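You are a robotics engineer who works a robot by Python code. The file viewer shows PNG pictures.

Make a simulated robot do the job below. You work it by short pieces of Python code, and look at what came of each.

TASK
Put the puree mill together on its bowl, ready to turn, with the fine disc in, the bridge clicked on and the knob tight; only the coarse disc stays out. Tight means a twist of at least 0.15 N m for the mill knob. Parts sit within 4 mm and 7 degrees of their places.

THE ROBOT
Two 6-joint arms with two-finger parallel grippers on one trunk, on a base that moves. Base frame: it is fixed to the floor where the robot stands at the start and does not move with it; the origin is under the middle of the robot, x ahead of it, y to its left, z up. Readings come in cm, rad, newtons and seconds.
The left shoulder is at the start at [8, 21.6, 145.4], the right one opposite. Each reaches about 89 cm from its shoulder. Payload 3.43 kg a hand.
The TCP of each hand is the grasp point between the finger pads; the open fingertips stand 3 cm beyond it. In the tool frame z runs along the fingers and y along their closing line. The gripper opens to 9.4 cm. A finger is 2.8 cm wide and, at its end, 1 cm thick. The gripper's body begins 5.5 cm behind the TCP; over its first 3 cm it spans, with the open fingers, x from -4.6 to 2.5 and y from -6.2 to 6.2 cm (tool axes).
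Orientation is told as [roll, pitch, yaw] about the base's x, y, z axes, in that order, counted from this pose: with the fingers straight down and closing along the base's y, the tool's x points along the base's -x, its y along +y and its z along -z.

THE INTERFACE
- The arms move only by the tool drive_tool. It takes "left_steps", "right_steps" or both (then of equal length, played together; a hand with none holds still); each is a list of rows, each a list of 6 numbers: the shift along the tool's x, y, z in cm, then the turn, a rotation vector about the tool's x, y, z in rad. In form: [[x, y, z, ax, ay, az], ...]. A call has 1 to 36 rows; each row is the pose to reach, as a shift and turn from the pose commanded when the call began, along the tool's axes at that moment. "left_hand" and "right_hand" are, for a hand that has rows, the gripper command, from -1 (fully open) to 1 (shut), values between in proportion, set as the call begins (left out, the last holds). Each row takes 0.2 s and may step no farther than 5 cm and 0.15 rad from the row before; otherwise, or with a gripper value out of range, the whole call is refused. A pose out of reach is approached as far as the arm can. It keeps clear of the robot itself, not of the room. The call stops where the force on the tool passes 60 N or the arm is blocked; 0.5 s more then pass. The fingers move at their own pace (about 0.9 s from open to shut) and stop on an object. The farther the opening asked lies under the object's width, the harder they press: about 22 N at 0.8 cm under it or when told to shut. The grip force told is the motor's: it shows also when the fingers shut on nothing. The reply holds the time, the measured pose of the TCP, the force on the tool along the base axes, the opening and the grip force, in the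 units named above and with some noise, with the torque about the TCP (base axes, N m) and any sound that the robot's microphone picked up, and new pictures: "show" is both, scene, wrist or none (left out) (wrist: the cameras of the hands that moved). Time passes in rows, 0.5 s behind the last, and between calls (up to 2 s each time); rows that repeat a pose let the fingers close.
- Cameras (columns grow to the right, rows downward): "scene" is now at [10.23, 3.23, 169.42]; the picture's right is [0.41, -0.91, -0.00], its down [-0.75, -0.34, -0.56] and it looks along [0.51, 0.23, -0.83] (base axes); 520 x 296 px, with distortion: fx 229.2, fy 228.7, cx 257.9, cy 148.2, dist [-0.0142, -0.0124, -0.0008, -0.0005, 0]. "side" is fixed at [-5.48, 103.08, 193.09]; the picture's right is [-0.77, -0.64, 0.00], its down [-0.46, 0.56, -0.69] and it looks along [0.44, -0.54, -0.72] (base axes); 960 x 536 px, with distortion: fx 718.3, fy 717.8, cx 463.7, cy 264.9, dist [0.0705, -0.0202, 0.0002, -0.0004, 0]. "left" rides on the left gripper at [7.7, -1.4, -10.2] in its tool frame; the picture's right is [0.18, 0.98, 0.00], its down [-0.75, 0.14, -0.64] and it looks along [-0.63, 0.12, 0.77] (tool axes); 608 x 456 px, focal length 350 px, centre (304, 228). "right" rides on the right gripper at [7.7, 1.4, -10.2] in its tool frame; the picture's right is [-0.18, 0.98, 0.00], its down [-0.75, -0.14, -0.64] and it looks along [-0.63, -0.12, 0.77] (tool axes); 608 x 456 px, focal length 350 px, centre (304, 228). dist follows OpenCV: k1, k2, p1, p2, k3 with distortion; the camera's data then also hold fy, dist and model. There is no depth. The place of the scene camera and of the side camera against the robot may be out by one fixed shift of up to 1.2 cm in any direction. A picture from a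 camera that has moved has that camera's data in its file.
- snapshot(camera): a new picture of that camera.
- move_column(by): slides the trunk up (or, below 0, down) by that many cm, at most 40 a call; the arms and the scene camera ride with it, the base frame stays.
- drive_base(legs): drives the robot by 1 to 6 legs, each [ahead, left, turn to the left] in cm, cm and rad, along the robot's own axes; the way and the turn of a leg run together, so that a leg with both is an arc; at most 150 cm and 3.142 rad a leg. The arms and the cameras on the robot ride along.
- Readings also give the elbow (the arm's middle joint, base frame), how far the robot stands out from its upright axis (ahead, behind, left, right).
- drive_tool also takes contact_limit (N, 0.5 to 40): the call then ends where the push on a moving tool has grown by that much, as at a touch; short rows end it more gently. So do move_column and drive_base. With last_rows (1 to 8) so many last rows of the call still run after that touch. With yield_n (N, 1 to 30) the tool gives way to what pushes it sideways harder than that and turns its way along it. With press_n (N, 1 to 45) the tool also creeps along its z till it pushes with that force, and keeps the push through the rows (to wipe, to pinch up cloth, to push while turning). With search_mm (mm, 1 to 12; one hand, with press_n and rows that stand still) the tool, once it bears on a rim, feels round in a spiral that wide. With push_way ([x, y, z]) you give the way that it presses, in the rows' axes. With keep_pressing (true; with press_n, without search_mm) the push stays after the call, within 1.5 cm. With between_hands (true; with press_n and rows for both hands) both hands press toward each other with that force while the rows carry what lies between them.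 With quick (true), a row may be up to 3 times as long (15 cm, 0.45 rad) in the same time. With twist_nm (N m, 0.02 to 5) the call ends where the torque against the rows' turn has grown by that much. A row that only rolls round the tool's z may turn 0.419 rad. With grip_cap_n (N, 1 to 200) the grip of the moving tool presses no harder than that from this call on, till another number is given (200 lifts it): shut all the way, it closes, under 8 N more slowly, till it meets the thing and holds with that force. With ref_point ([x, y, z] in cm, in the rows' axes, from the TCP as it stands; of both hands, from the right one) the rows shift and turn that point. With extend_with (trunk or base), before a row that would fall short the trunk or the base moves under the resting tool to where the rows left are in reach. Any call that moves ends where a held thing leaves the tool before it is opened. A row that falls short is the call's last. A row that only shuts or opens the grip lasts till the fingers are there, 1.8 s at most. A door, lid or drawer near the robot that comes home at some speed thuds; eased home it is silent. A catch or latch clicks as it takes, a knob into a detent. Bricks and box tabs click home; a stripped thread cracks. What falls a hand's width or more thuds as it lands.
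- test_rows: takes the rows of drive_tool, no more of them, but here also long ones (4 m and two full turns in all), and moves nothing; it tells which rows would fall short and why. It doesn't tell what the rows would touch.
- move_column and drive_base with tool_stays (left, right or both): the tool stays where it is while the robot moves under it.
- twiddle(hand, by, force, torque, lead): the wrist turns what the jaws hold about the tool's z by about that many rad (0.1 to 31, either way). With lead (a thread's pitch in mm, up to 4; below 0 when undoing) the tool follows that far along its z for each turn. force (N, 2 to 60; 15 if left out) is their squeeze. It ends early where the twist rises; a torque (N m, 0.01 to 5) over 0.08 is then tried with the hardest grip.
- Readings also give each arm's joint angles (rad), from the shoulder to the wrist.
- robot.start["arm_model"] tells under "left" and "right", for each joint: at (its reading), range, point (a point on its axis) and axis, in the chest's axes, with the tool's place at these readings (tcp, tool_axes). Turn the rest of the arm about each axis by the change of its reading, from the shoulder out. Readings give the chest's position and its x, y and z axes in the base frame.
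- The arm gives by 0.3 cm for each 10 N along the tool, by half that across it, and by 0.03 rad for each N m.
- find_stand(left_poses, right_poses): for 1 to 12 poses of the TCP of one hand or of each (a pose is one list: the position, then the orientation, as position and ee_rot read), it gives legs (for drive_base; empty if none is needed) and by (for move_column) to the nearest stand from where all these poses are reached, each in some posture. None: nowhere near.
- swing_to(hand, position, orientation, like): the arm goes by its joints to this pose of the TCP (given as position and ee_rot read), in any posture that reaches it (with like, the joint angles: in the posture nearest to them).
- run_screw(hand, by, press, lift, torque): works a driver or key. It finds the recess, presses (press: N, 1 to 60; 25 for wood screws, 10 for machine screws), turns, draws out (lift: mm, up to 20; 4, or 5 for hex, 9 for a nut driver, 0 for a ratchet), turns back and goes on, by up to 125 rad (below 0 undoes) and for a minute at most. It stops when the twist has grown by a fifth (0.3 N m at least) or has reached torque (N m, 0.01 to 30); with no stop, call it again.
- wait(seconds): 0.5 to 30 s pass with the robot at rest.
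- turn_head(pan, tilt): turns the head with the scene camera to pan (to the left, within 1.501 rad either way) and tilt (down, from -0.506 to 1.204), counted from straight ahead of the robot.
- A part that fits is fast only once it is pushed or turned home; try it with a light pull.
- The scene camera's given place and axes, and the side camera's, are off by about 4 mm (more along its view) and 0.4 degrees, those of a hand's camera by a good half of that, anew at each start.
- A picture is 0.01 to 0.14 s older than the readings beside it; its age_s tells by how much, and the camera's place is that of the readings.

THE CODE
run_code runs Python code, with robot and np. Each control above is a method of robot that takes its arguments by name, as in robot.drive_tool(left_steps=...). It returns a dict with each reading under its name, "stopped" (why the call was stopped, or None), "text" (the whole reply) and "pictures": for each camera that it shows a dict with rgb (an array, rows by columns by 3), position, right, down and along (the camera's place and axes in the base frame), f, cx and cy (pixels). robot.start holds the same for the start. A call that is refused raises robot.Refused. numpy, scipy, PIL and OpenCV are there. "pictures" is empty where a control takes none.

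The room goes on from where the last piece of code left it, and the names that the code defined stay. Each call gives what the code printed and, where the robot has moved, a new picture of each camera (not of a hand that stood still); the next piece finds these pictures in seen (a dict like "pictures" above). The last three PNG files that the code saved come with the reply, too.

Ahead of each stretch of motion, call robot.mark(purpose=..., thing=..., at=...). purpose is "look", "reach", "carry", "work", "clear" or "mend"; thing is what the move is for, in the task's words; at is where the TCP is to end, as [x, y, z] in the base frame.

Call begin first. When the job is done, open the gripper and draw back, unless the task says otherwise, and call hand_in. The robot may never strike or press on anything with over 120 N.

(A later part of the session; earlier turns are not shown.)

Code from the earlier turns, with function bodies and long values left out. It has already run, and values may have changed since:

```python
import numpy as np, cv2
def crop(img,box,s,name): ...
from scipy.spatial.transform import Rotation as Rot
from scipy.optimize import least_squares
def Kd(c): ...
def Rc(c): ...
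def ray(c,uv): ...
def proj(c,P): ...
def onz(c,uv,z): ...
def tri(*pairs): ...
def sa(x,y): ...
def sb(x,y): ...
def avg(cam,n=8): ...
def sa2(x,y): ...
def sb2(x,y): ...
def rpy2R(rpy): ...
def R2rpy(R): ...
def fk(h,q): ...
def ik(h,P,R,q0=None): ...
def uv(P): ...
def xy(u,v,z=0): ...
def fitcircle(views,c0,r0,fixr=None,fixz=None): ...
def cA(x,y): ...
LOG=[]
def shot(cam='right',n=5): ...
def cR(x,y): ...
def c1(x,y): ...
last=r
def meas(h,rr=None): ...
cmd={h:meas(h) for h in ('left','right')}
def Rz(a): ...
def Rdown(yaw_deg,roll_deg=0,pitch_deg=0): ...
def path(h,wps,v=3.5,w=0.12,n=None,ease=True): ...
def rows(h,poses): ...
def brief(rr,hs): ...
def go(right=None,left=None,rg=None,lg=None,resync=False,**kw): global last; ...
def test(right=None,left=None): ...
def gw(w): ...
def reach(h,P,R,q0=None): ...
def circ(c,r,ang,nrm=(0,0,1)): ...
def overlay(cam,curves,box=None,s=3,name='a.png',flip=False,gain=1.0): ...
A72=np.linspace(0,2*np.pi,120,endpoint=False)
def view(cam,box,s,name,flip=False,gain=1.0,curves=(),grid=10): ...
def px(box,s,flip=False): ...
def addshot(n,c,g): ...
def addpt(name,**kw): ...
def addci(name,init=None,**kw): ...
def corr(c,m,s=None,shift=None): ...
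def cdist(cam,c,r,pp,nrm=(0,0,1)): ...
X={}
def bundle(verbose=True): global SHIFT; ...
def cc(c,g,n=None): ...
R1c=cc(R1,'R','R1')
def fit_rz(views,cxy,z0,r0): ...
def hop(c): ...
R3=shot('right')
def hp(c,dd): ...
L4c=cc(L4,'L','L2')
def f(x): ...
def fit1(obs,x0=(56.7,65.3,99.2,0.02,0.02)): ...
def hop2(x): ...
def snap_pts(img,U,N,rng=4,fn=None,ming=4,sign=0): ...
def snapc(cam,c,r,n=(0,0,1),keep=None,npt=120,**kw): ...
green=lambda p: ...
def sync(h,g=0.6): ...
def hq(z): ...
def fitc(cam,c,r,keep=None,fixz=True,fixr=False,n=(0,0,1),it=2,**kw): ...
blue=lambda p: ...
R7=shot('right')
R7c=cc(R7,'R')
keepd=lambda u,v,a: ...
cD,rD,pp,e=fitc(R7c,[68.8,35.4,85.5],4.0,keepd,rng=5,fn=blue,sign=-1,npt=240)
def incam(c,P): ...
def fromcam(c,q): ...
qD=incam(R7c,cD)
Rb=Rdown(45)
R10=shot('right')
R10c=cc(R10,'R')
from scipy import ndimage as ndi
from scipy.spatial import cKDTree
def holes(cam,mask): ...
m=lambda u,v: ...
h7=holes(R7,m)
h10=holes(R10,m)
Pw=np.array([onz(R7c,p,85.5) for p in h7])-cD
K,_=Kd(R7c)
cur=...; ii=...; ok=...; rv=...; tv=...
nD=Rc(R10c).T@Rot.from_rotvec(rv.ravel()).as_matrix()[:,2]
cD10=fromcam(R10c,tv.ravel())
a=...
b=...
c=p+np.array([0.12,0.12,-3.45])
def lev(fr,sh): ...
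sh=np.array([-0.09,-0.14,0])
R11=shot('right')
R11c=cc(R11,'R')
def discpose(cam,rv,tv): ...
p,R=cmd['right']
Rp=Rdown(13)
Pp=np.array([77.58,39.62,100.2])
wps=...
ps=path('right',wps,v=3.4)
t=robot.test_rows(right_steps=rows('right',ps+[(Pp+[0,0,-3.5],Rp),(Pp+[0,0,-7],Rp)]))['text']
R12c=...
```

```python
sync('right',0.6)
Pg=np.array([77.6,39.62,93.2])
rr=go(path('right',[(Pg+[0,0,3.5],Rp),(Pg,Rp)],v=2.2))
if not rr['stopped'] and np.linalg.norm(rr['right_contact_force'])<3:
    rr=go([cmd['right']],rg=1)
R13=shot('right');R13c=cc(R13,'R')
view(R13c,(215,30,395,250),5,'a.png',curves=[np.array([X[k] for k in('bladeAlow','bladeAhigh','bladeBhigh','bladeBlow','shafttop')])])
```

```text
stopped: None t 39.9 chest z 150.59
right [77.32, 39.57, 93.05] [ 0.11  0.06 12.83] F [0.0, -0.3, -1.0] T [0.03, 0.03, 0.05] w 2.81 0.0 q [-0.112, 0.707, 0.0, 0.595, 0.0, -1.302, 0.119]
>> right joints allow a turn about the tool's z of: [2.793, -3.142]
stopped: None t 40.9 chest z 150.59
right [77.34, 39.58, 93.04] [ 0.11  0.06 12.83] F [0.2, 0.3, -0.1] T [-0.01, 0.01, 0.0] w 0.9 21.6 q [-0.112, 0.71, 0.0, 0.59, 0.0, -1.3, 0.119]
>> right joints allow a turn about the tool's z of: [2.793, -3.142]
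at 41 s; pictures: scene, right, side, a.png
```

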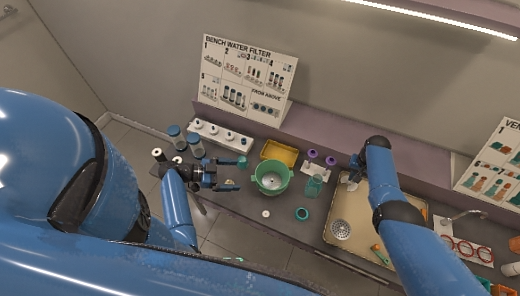

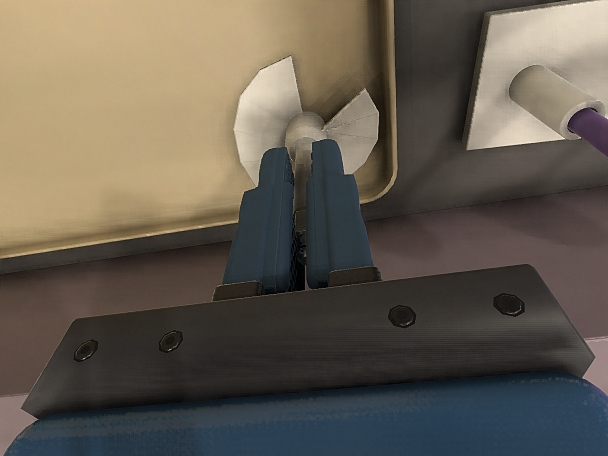

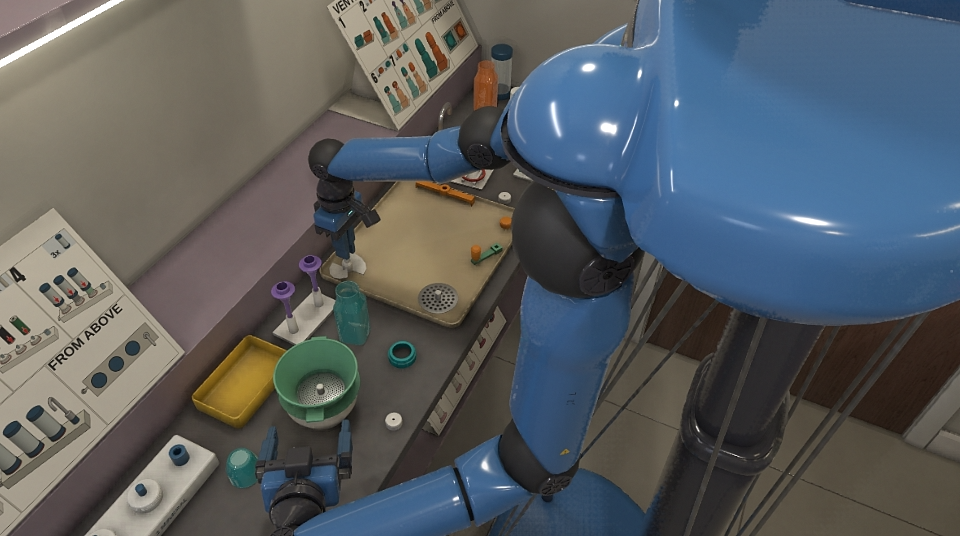

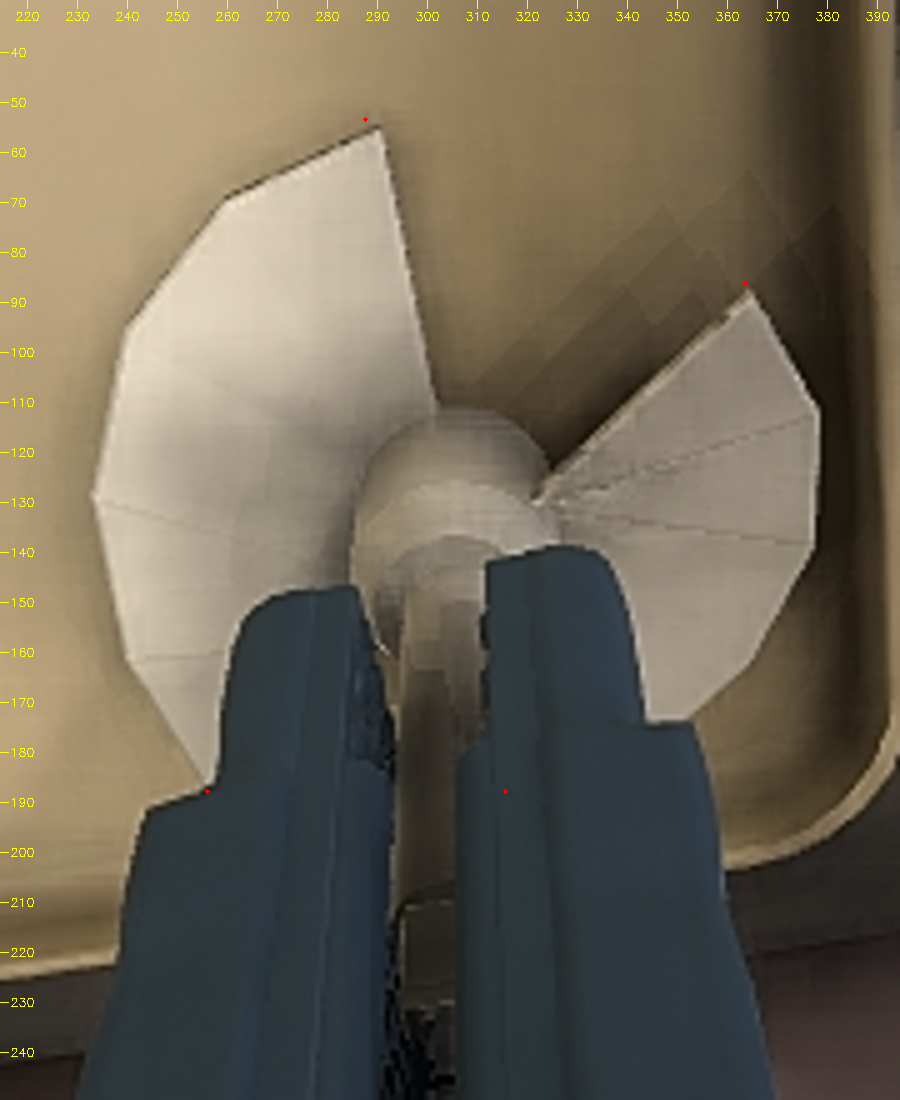

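```python
sync('right',0.5);p,R=cmd['right']
MC=np.array([56.62,65.45,0])
wps=[(p+[0,0,7],Rp),(np.array([76.3,40.8,106.5]),Rdown(16)),(np.array([68,52.5,109]),Rdown(29)),(np.array([58.5,63.5,108.3]),Rdown(42)),(np.array([56.45,65.3,105.2]),Rb)]
ps=path('right',wps,v=3.4);print(len(ps))
t=robot.test_rows(right_steps=rows('right',ps))['text'];print(t)
if 'every row' in t:
    robot.mark(purpose='carry',thing='paddle',at=[56.45,65.3,97.7])
    rr=go(ps)
    R14=shot('right');R14c=cc(R14,'R');L14=shot('left');L14c=cc(L14,'L','L2')
    view(R14c,(170,0,450,230),5,'a.png',curves=hop(MC+[0,0,95.95])[:1]+[circ(MC+[0,0,91.75],0.58,A72[::4])])
    view(L14c,(220,60,380,240),7,'b.png',flip=True,curves=[MC+np.outer(np.arange(96,108,0.5),[0,0,1])])
```

```text
16
every row is in reach
stopped: None t 44.5 chest z 150.59
right [56.61, 65.37, 105.07] [-0.4  -0.29 45.09] F [0.3, 0.6, -0.4] T [0.02, -0.04, -0.01] w 0.9 22.0 q [-0.721, 0.578, 0.0, 1.211, -0.007, -1.784, 0.162]
>> right joints allow a turn about the tool's z of: [2.793, -3.142]
at 44 s; pictures: scene, right, side, a.png, b.png
```

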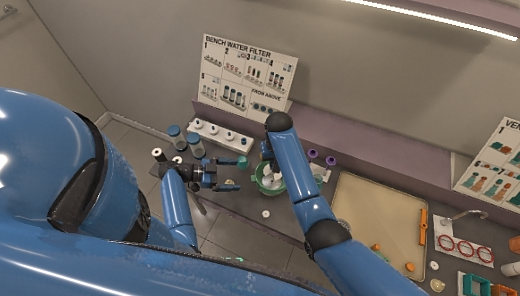

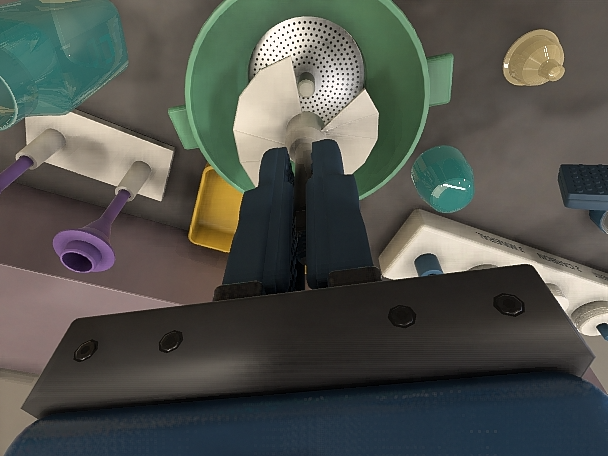

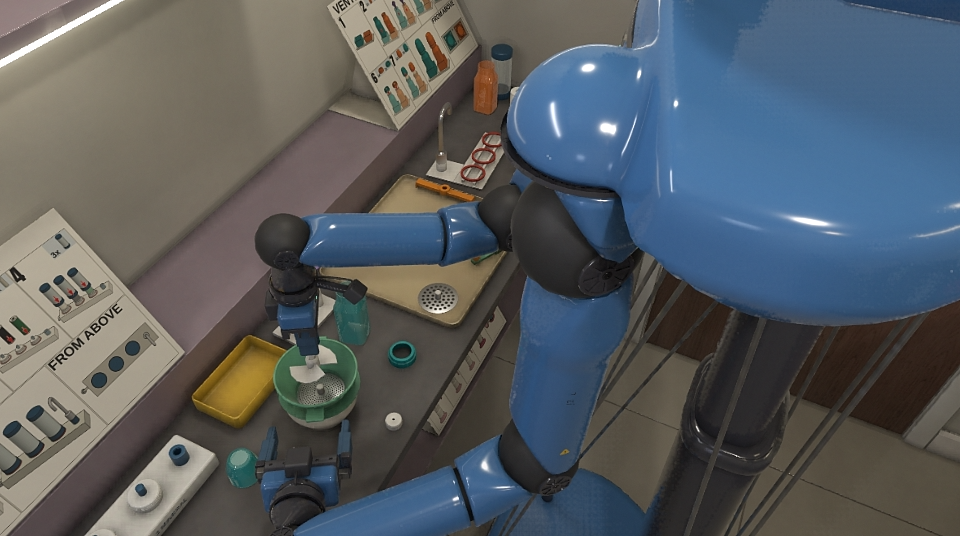

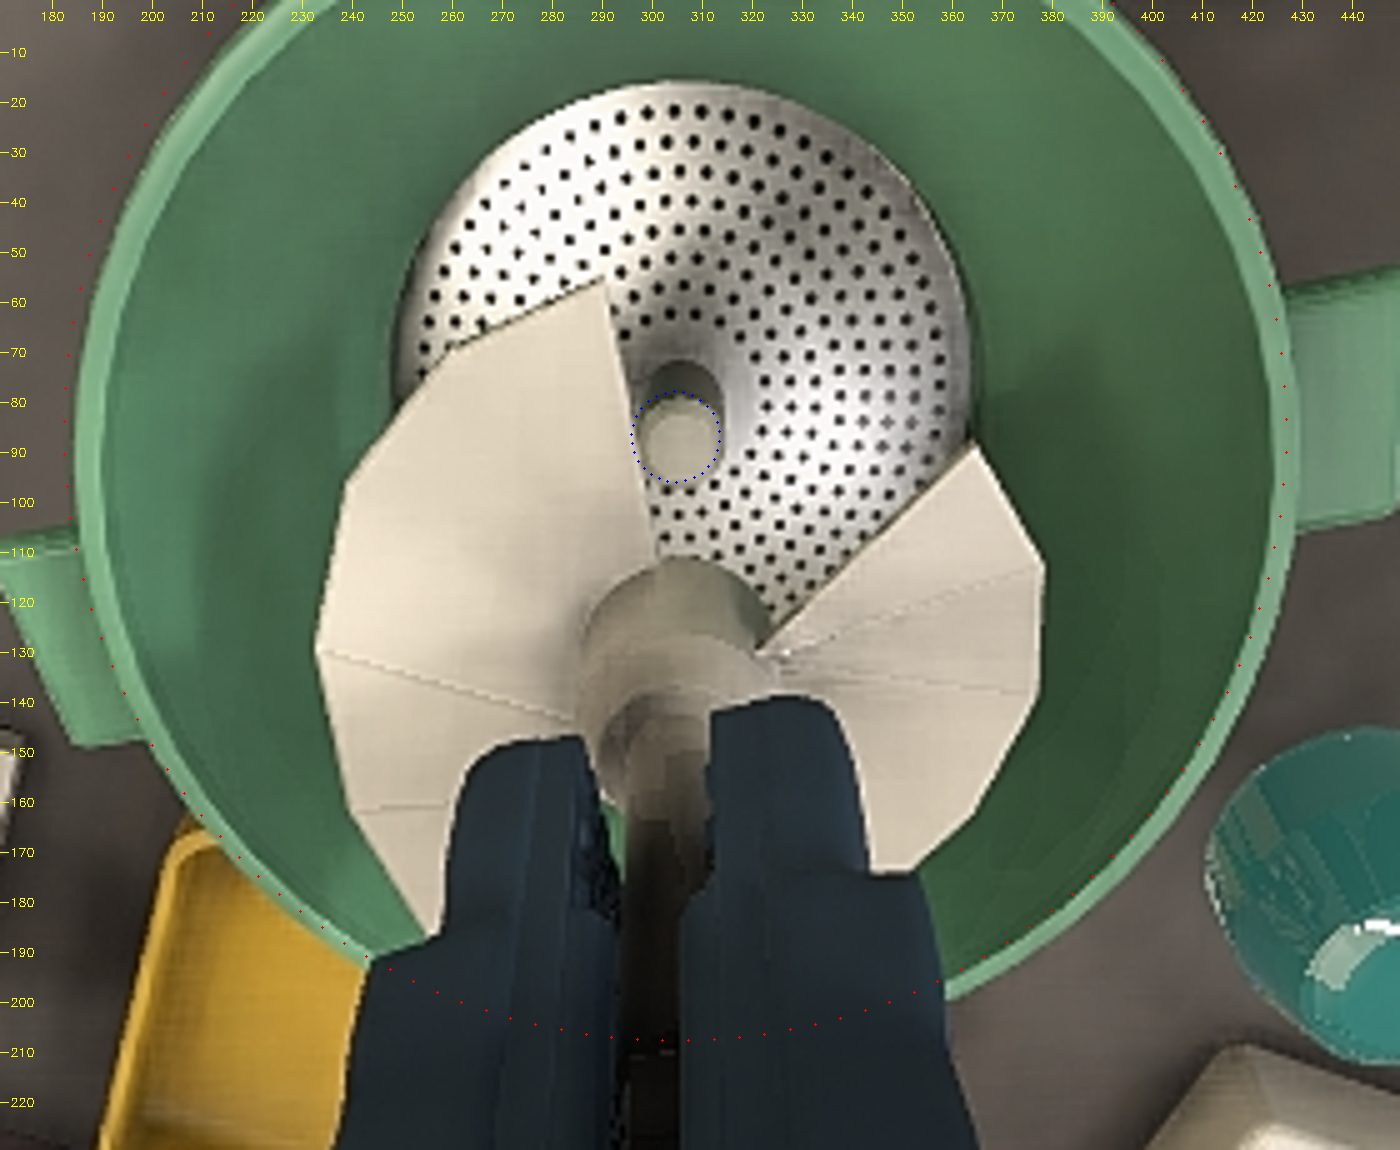

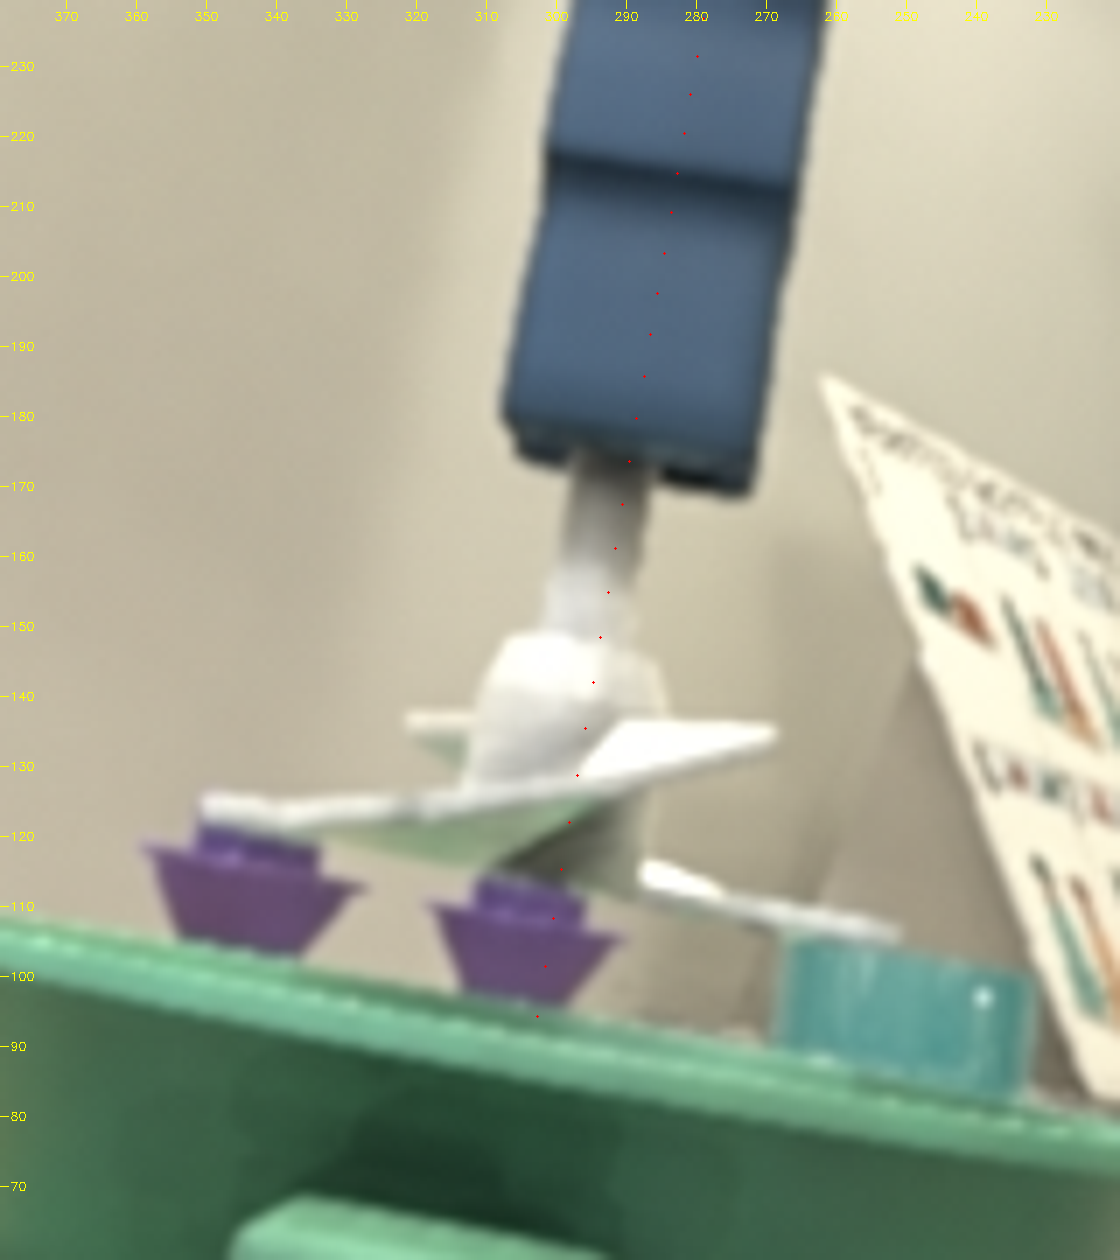

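```python
def padmodel(rad=3.78,z0=0.27,z1=1.7):
    P={}
    for b,a0 in (('A',180),('B',0)):
        for i in range(6): a=np.radians(a0+25*i); P[b+str(i)]=np.array([rad*np.cos(a),rad*np.sin(a),z0+(z1-z0)*i/5])
    return P
PM=padmodel()
r14=px((170,0,450,230),5); r12=px((225,10,385,200),6)
o14={'A0':(607,280),'A1':(452,349),'A2':(346,486),'A3':(316,652),'A4':(352,812),'B5':(975,444),'B4':(1045,565),'B3':(1039,692),'B2':(972,815)}
o12={'A0':(426,96),'A1':(279,166),'A2':(187,291),'A3':(152,453),'A4':(180,610),'A5':(261,744),'B5':(753,242),'B4':(818,368),'B3':(817,503),'B2':(763,627),'B1':(664,723)}
def padfit(cam,o,pf,x0,tilt=False):
    def f(x):
        R=Rot.from_rotvec([x[4],x[5],0]).as_matrix()@Rz(x[3])
        return np.r_[np.concatenate([proj(cam,x[:3]+R@PM[k])[0]-pf(*v) for k,v in o.items()]),x[4:]*(20 if tilt else 2000)]
    s=least_squares(f,x0);print(s.x[:3],np.degrees(s.x[3:]),s.fun.std());return s.x
padfit(R12c,o12,r12,[77.6,39.6,85.35,0.23,0,0])
xp=padfit(R14c,o14,r14,[56.7,65.5,97.4,0.785,0,0]);padfit(R14c,o14,r14,[56.7,65.5,97.4,0.785,0,0],True)
# disc by its holes
mk=lambda u,v:(((u-306)/56)**2+((v-72)/54)**2<1)
hh=holes(R14,mk); Pd_=Pw@Rz(np.radians(20)).T
x=np.array([56.65,65.5,89.95,0.0])
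best=None
for dx in np.arange(-.2,.21,.05):
  for dy in np.arange(-.2,.21,.05):
    for da in (-.02,0,.02):
        U=proj(R14c,x[:3]+[dx,dy,0]+Pd_@Rz(da).T);dd,_=cKDTree(hh).query(U);sc=(dd<1).sum()
        if best is None or sc>best[0]:best=(sc,x+[dx,dy,0,da])
x=best[1]
for it in range(3):
    U=proj(R14c,x[:3]+Pd_@Rz(x[3]).T);dd,ii=cKDTree(hh).query(U);ok=dd<1.2
    s=least_squares(lambda x:(proj(R14c,x[:3]+Pd_[ok]@Rz(x[3]).T)-hh[ii[ok]]).ravel(),x);x=s.x
print('disc',x,ok.sum(),s.fun.std())
pg=fitc(R14c,[x[0],x[1],x[2]+1.8],0.56,lambda u,v,a:u>300,rng=2.5,sign=-1,npt=40);print('peg',pg[0],pg[1])
hr=fitc(R14c,[56.65,65.55,95.95],6.78,lambda u,v,a:((v>15)&(v<50))|((v>112)&(v<140)&(u>400))|((v>50)&(v<100)&(u<200))|((v>168)&(v<190)&((u<238)|(u>365))),rng=5,fn=green,sign=-1,npt=240);print('rim',hr[0],hr[1],hr[3])
```

```text
[77.653 39.584 85.048] [12.999 -0.001  0.   ] 0.7579499622636184
[56.831 65.699 97.095] [45.087 -0.002  0.   ] 1.0504079904667822
[56.792 65.64  97.117] [44.584 -2.785  0.995] 0.8522091735578777
disc [56.675 65.577 89.966  0.006] 131 0.1298050560205656
peg [56.627 65.512 91.766] 0.5476271172665423
rim [56.742 65.695 95.95 ] 6.831448850096092 0.09508910293605718
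at 44 s; pictures: none, as the robot has not moved
```

```python
p,R=cmd['right']
T=p+np.array([-0.12,-0.11,-5.1])
rr=go(path('right',[(T+[0,0,2.5],R),(T,R)],v=1.8))
R15=shot('right');R15c=cc(R15,'R');L15=shot('left');L15c=cc(L15,'L','L2')
PM=padmodel(3.735)
xp=padfit(R15c,o14,r14,[56.7,65.5,92.2,0.785,0,0])
def discfit(cam,x,mk):
    hh=holes(cam,mk);best=None
    for dx in np.arange(-.25,.26,.05):
      for dy in np.arange(-.25,.26,.05):
        U=proj(cam,x[:3]+[dx,dy,0]+Pd_@Rz(x[3]).T);dd,_=cKDTree(hh).query(U);sc=(dd<1).sum()
        if best is None or sc>best[0]:best=(sc,x+[dx,dy,0,0])
    x=best[1]
    for it in range(3):
        U=proj(cam,x[:3]+Pd_@Rz(x[3]).T);dd,ii=cKDTree(hh).query(U);ok=dd<1.2
        s=least_squares(lambda x:(proj(cam,x[:3]+Pd_[ok]@Rz(x[3]).T)-hh[ii[ok]]).ravel(),x);x=s.x
    print('disc',x,ok.sum(),s.fun.std());return x
xd=discfit(R15c,x,lambda u,v:(((u-306)/72)**2+((v-105)/68)**2<1))
view(R15c,(170,0,450,230),5,'a.png',gain=1.2)
view(L15c,(220,60,380,240),7,'b.png',flip=True,curves=[np.array([56.6,65.52,0])+np.outer(np.arange(96,108,0.5),[0,0,1])])
```

```text
stopped: None t 45.8 chest z 150.59
right [56.3, 65.12, 99.94] [-0.4  -0.29 44.98] F [0.3, 0.4, -0.7] T [0.01, 0.02, 0.02] w 0.9 22.1 q [-0.721, 0.56, 0.0, 1.079, -0.007, -1.635, 0.166]
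>> right joints allow a turn about the tool's z of: [2.793, -3.142]
[56.42  65.268 91.987] [45.162 -0.002  0.   ] 1.0681792642098815
disc [56.642 65.506 89.796  0.009] 66 0.19012534585692473
at 46 s; pictures: scene, right, side, a.png, b.png
```

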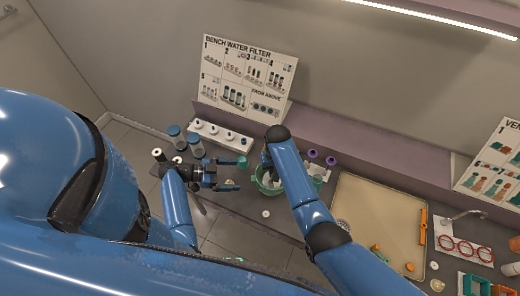

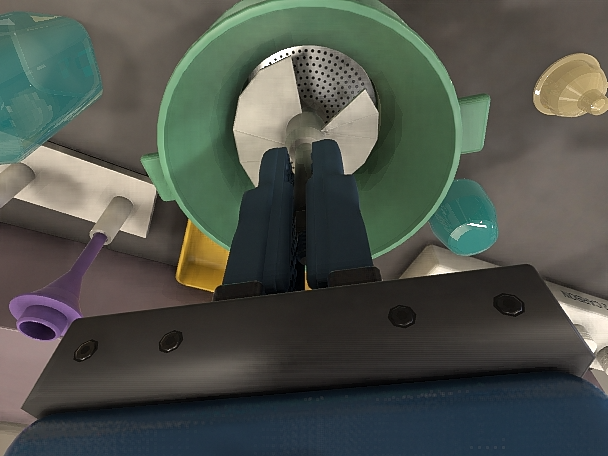

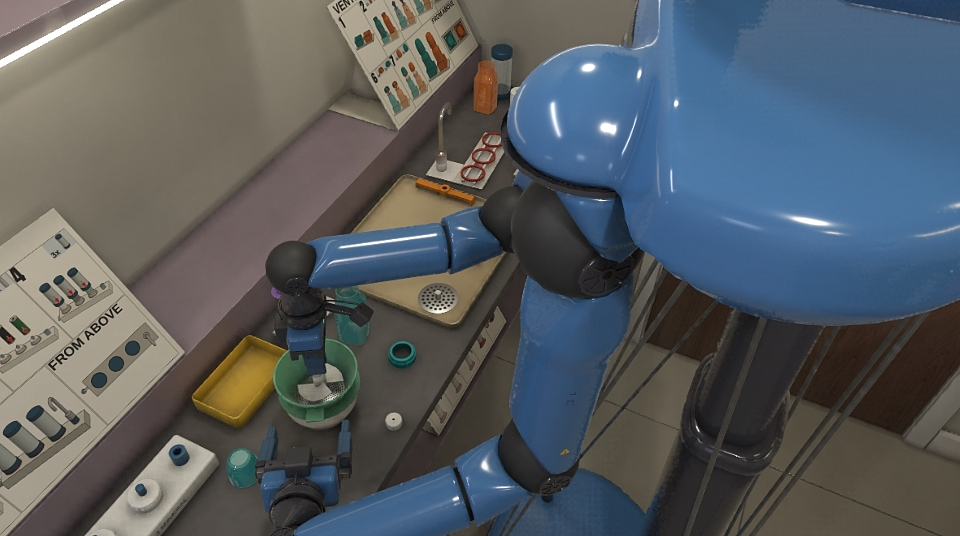

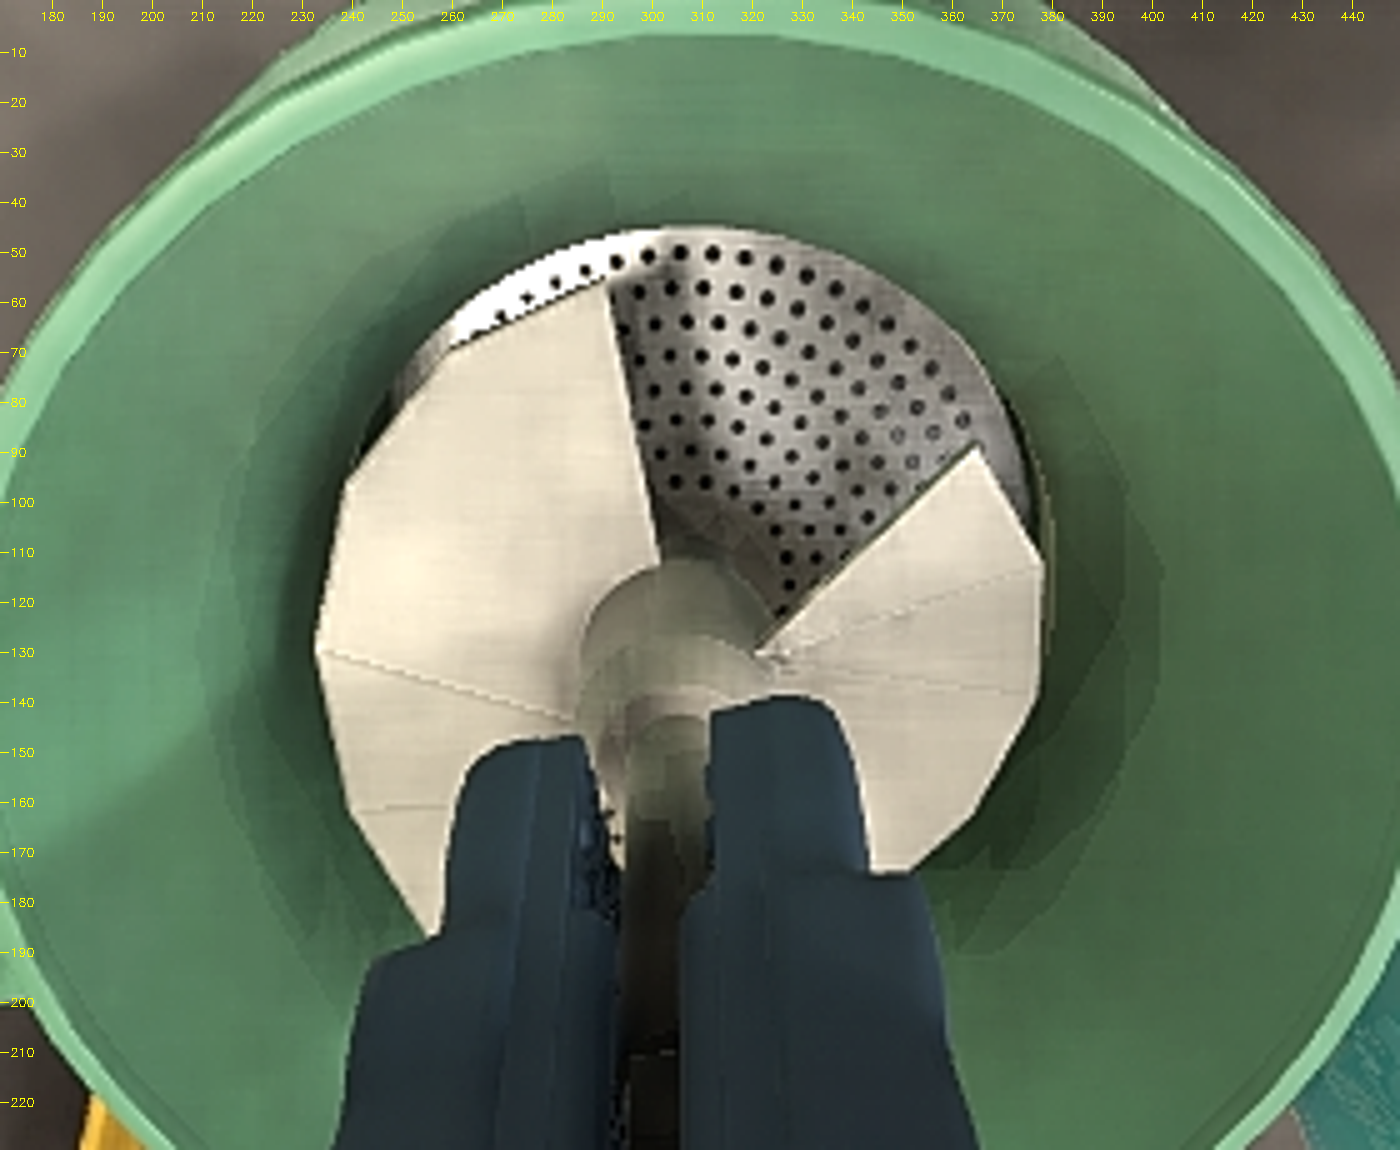

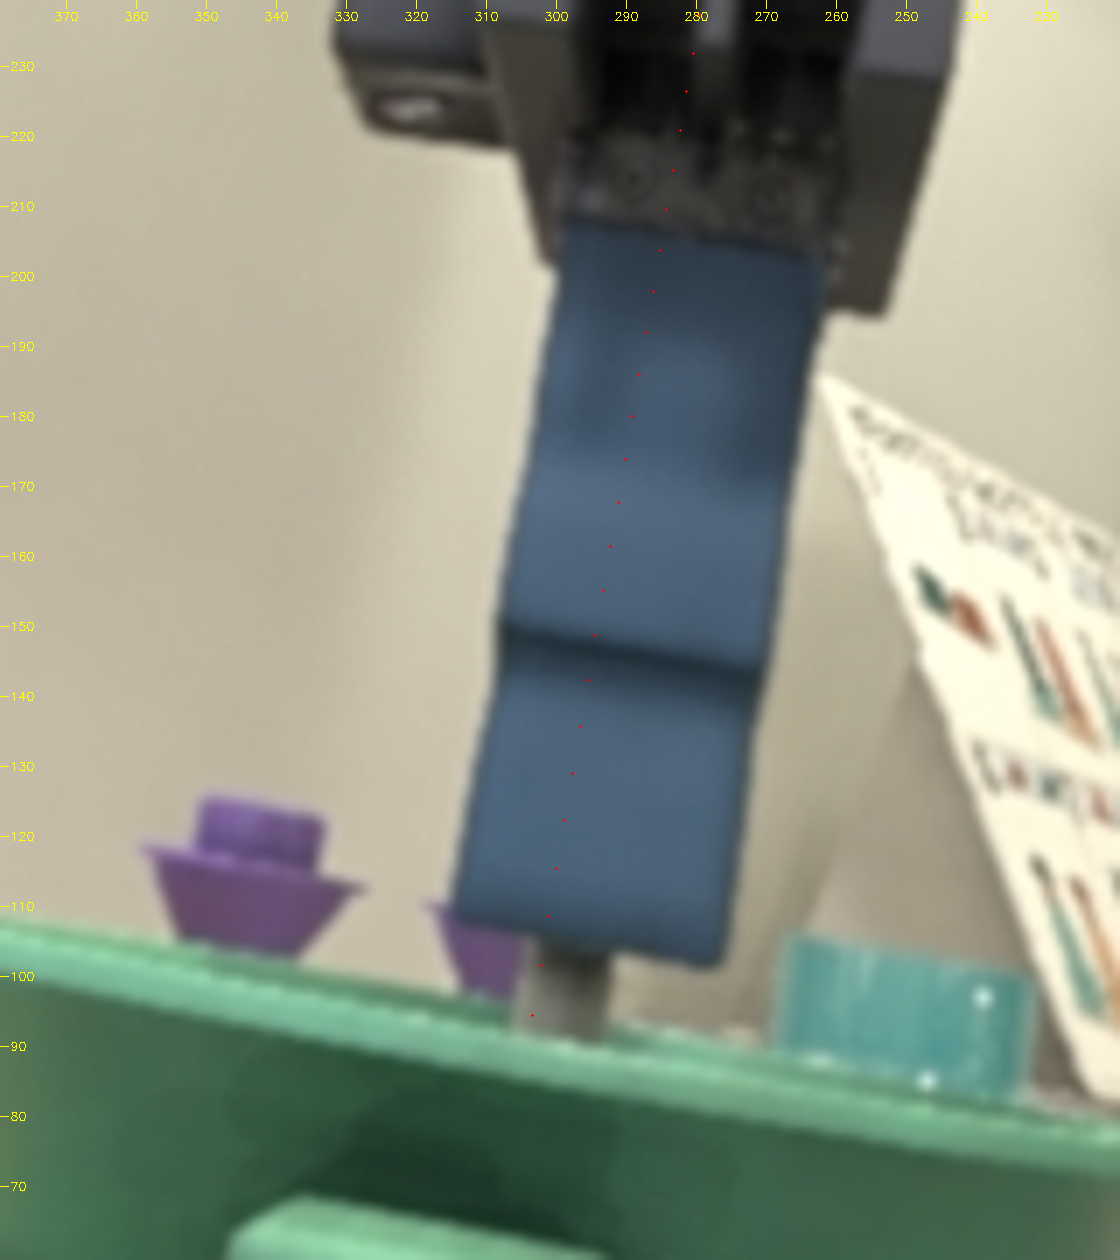

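```python
def dq(qa,dp,h='right'):
    A=np.array(last['chest axes']).T
    p,R,_=fk(h,np.array(qa)); q,e=ik(h,p+A.T@np.array(dp),R,qa); return q-np.array(qa)
def dpm(qa,qb,h='right'):
    A=np.array(last['chest axes']).T; return A@(fk(h,np.array(qb))[0]-fk(h,np.array(qa))[0])
qa=LOG[-2]['right_joint angles'];qb=LOG[-1]['right_joint angles']
np.set_printoptions(precision=4)
print(dq(qa,[-0.12,-0.11,-5.1]),np.array(qb)-qa,dpm(qa,qb))
for dz in (-1,-2,-3,-4): print(dz,dq(qa,[-0.12*min(1,-dz/2.6),-0.11*min(1,-dz/2.6),dz]))
print('prev',dq(qa,[0.1,-0.1,1]),dq(qa,[2,-1.8,3.1]))
print('next',dq(qb,[0.2,0.2,0]),dq(qb,[0,0,-1]),dq(qb,[0.2,0.2,-2.2]))
for i in (5,6,7,8,9,10,11,12,13,14,15):
    if i<len(LOG): print(i,LOG[i]['right_position'],LOG[i]['right_joint angles'],(np.array(LOG[i]['chest position'])+np.array(LOG[i]['chest axes']).T@fk('right',np.array(LOG[i]['right_joint angles']))[0]).round(2))
np.set_printoptions(precision=3)
```

```text
[-0.0006 -0.01    0.     -0.1425  0.0001  0.1526  0.0017] [ 0.    -0.018  0.    -0.132  0.     0.149  0.004] [-0.2317 -0.3314 -5.1975]
-1 [-0.0002 -0.0049  0.     -0.0229  0.      0.0279  0.0004]
-2 [-0.0005 -0.009   0.     -0.0473  0.0001  0.0563  0.0009]
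-3 [-0.0006 -0.0113  0.     -0.0747  0.0001  0.086   0.0012]
-4 [-0.0006 -0.0113  0.     -0.1059  0.0001  0.1172  0.0015]
prev [ 0.0026  0.003   0.      0.0263 -0.     -0.0293 -0.0028] [ 0.0491  0.0071  0.      0.0858  0.0001 -0.0926 -0.0497]
next [ 0.0009  0.0102  0.     -0.0173  0.      0.0072 -0.0008] [-0.      0.0024  0.     -0.0354  0.      0.033   0.0002] [ 0.0009  0.0179  0.     -0.0997  0.      0.0818 -0.0003]
5 [52.07, 60.73, 96.42] [-0.782, 0.098, 0.0, 1.58, -0.108, -1.218, 1.806] [51.99 60.73 96.45]
6 [68.73, 35.51, 95.96] [-0.089, 0.311, 0.0, 1.353, 0.002, -1.669, -0.117] [68.76 35.5  96.1 ]
7 [68.47, 35.19, 88.98] [-0.084, 0.33, 0.0, 1.1, 0.003, -1.428, -0.122] [68.58 35.21 88.99]
8 [68.48, 35.2, 88.94] [-0.084, 0.332, 0.0, 1.098, 0.003, -1.426, -0.122] [68.68 35.26 89.02]
9 [56.72, 65.34, 101.41] [-0.719, 0.569, 0.0, 1.108, -0.005, -1.674, 0.166] [ 56.56  65.27 101.35]
10 [56.55, 65.58, 95.08] [-0.721, 0.611, 0.0, 0.84, -0.005, -1.447, 0.169] [56.66 65.59 95.17]
11 [56.61, 65.6, 94.46] [-0.721, 0.618, 0.0, 0.808, -0.005, -1.422, 0.169] [56.68 65.62 94.48]
12 [56.75, 65.51, 93.37] [-0.714, 0.705, 0.0, 0.606, 0.009, -1.372, 0.155] [56.68 65.27 93.21]
13 [56.77, 65.53, 93.32] [-0.714, 0.707, 0.0, 0.602, 0.009, -1.37, 0.155] [56.7  65.31 93.2 ]
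14 [77.42, 39.51, 100.14] [-0.11, 0.621, 0.0, 0.981, 0.002, -1.604, 0.108] [ 77.41  39.48 100.07]
15 [77.32, 39.57, 93.05] [-0.112, 0.707, 0.0, 0.595, 0.0, -1.302, 0.119] [77.46 39.57 92.95]
at 46 s; pictures: none, as the robot has not moved
```

```python
p,R=cmd['right']
rr=go([(p+[0.12,0.125,-0.05],R),(p+[0.2,0.21,-0.15],R)])
R16=shot('right');R16c=cc(R16,'R');L16=shot('left');L16c=cc(L16,'L','L2')
xp=padfit(R16c,o14,r14,[56.7,65.5,92.2,0.785,0,0])
xd=discfit(R16c,xd,lambda u,v:(((u-306)/72)**2+((v-105)/68)**2<1))
print('offset',xp[:3]-xd[:3])
view(L16c,(270,70,330,130),12,'b.png',flip=True,curves=[np.array([56.6,65.52,0])+np.outer(np.arange(96,108,0.5),[0,0,1])])
```

```text
stopped: None t 46.4 chest z 150.59
right [56.65, 65.37, 99.64] [-0.4  -0.29 44.98] F [0.1, 0.0, 0.5] T [0.02, 0.03, -0.02] w 0.9 22.0 q [-0.719, 0.574, 0.0, 1.051, -0.007, -1.621, 0.164]
>> right joints allow a turn about the tool's z of: [2.793, -3.142]
[56.797 65.533 91.829] [45.15  -0.002  0.   ] 1.052073263969333
disc [56.697 65.503 89.759  0.008] 83 0.16914159217543298
offset [0.1   0.029 2.07 ]
at 46 s; pictures: scene, right, side, b.png
```

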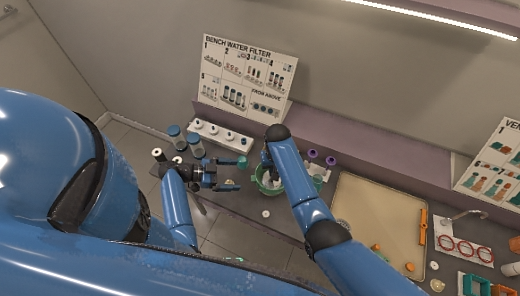

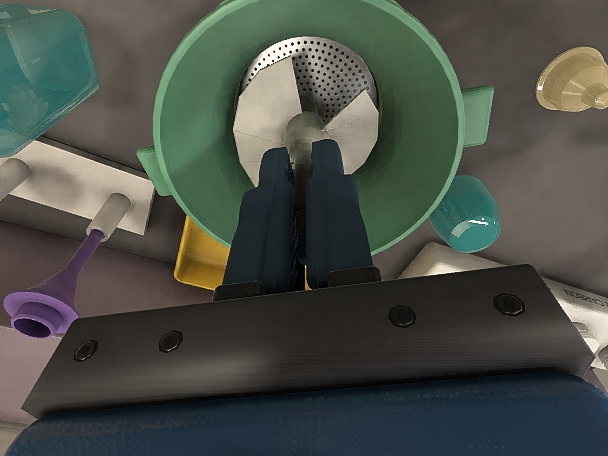

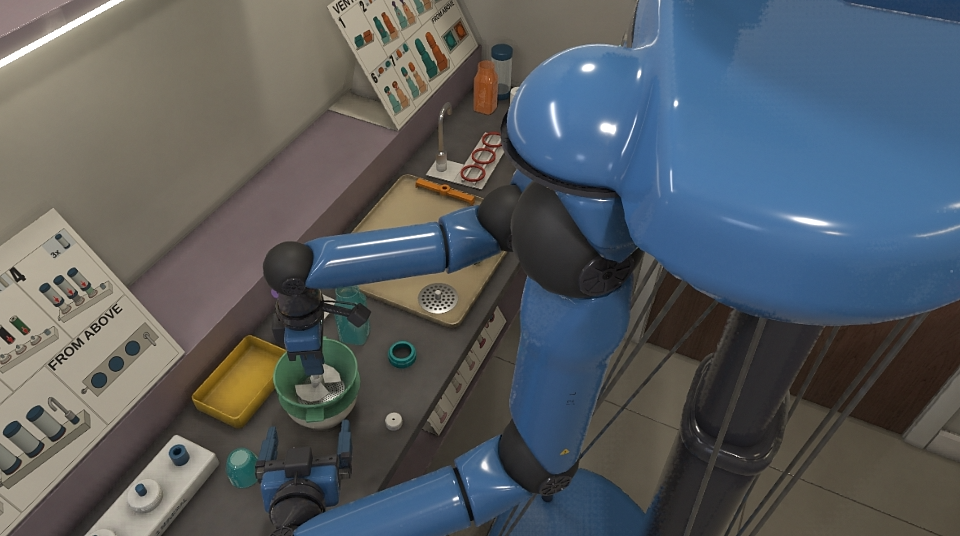

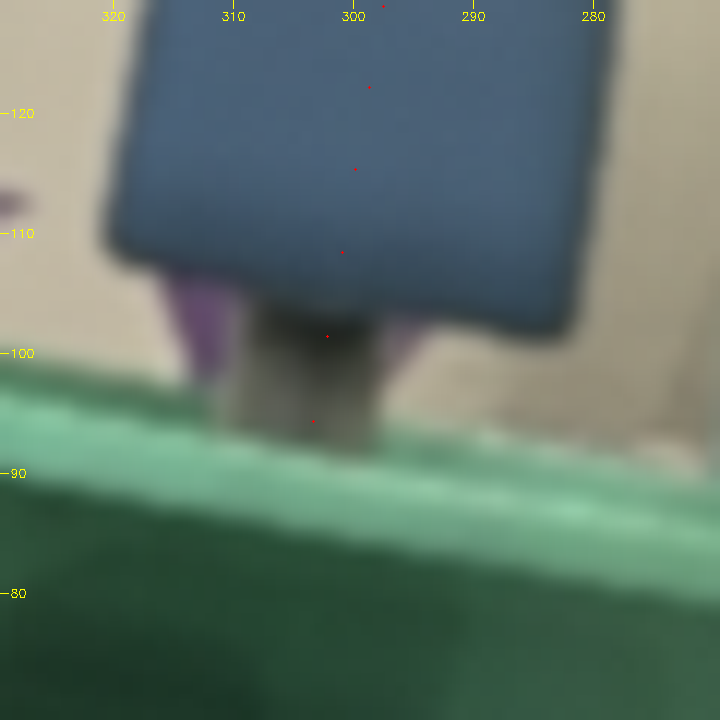

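```python
p,R=cmd['right']
ps=[(p+np.array([-0.05,0.0,-dz]),R) for dz in (0.25,0.5,0.8,1.15,1.5,1.8,2.0,2.15,2.3,2.45)]
rr=go(ps,contact_limit=4)
R17=shot('right');R17c=cc(R17,'R');L17=shot('left');L17c=cc(L17,'L','L2')
xp=padfit(R17c,o14,r14,[56.7,65.5,92.2,0.785,0,0])
xd=discfit(R17c,xd,lambda u,v:(((u-306)/78)**2+((v-120)/72)**2<1))
print('offset',xp[:3]-xd[:3])
view(R17c,(170,0,450,230),5,'a.png',gain=1.2)
```

```text
stopped: None t 48.6 chest z 150.6
right [56.71, 65.6, 97.48] [-0.23 -0.23 45.03] F [0.4, -0.1, 2.4] T [-0.07, 0.06, 0.0] w 0.9 22.3 q [-0.719, 0.588, 0.0, 0.955, -0.007, -1.539, 0.164]
>> right joints allow a turn about the tool's z of: [2.793, -3.142]
[56.901 65.549 89.702] [45.153 -0.002  0.   ] 1.0494022262493943
disc [56.953 65.526 89.871  0.002] 52 0.1697440179977784
offset [-0.052  0.023 -0.169]
at 49 s; pictures: scene, right, side, a.png
```

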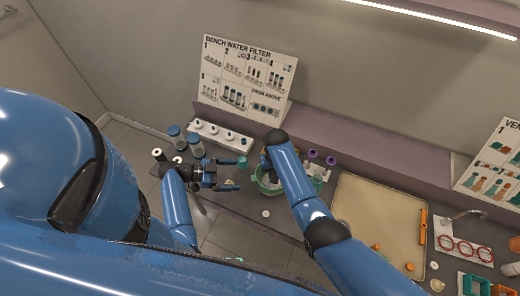

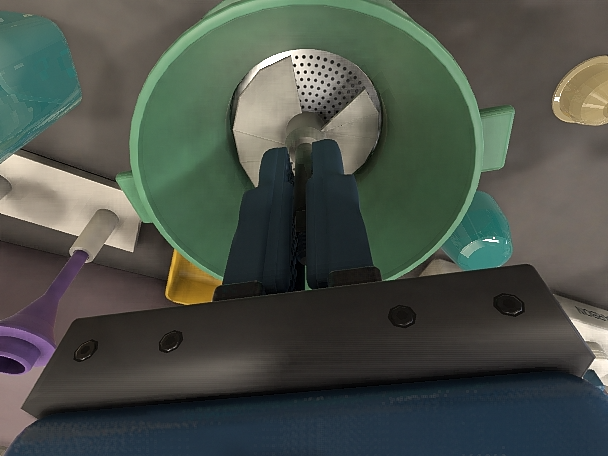

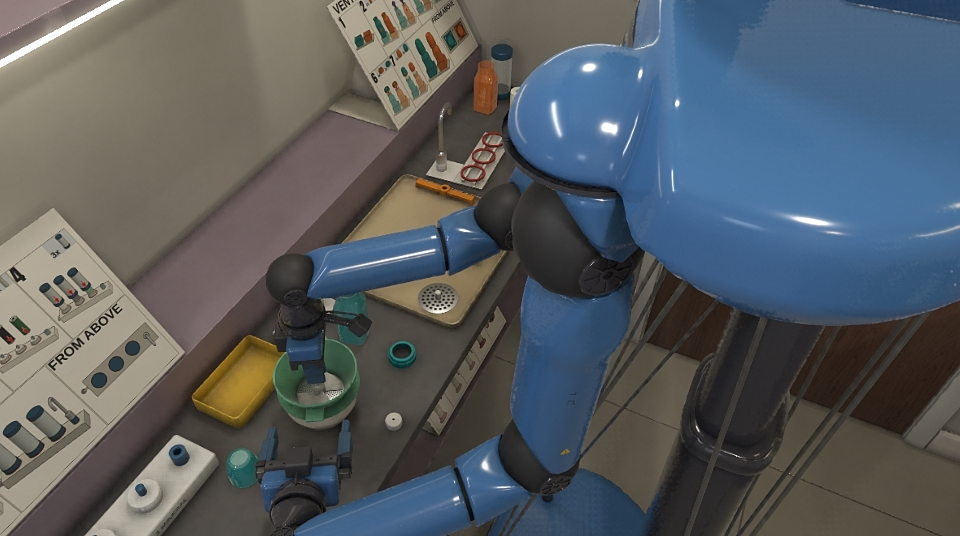

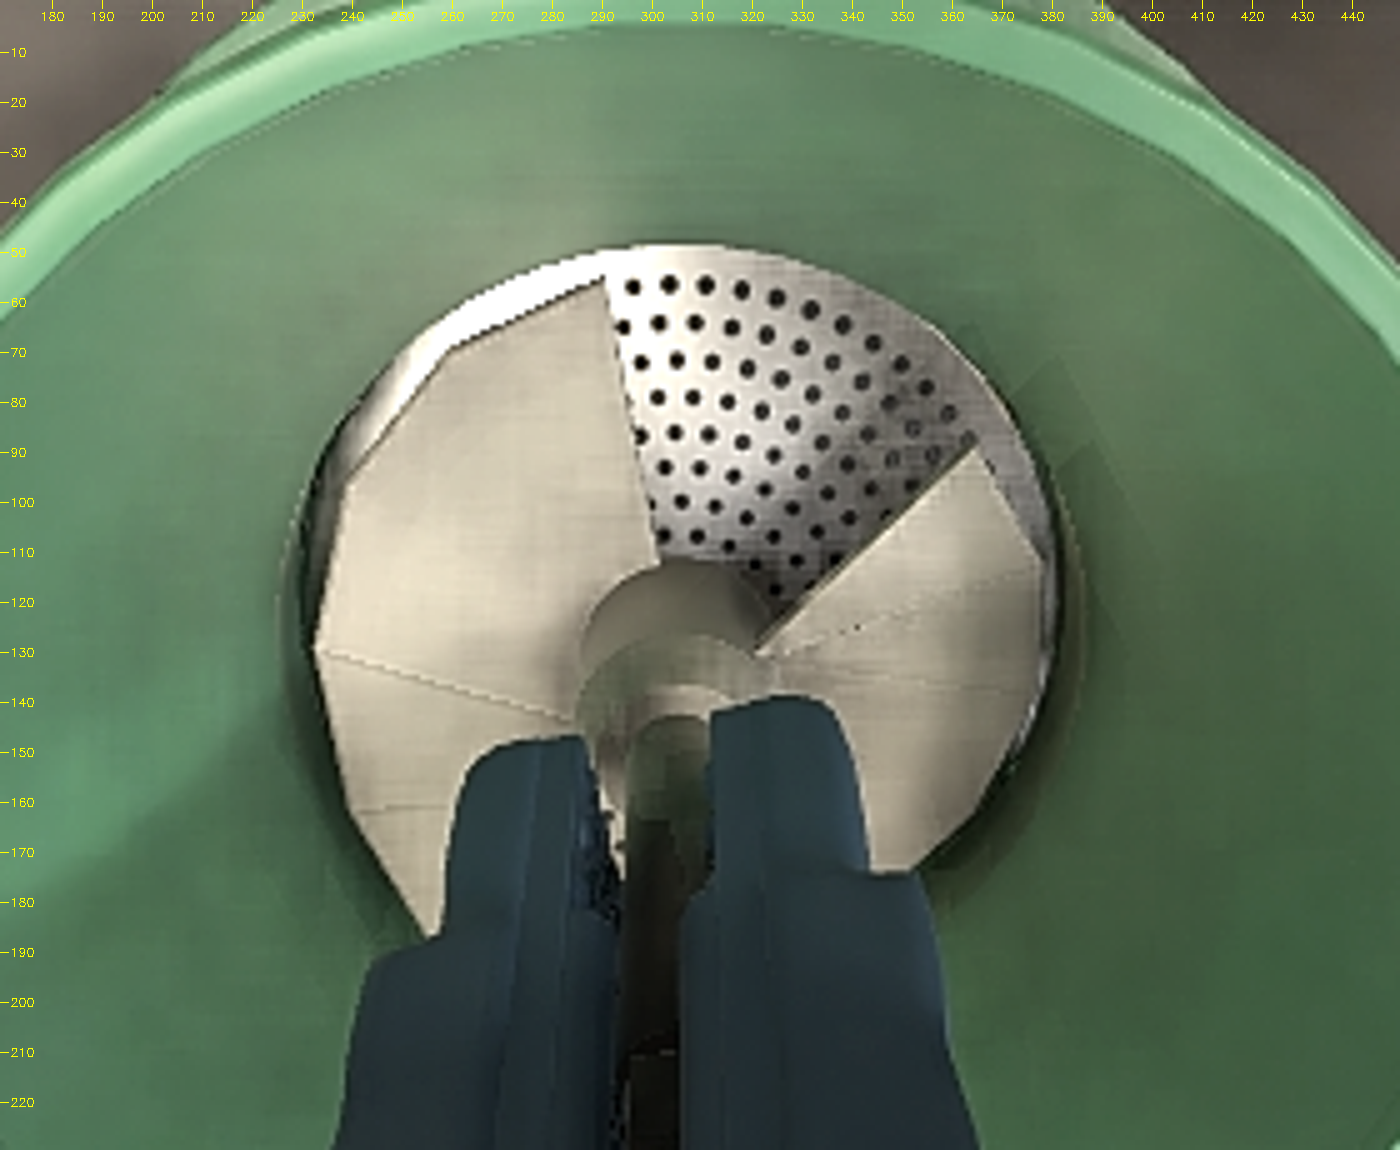

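```python
R3c=cc(R3,'R')
view(R3c,(40,120,260,320),6,'a.png',gain=1.4)
view(R1c,(110,0,250,205),6,'b.png',gain=1.1)
view(L4c,(140,0,220,60),14,'c.png',flip=True)
```

```text
at 49 s; pictures: a.png, b.png, c.png
```

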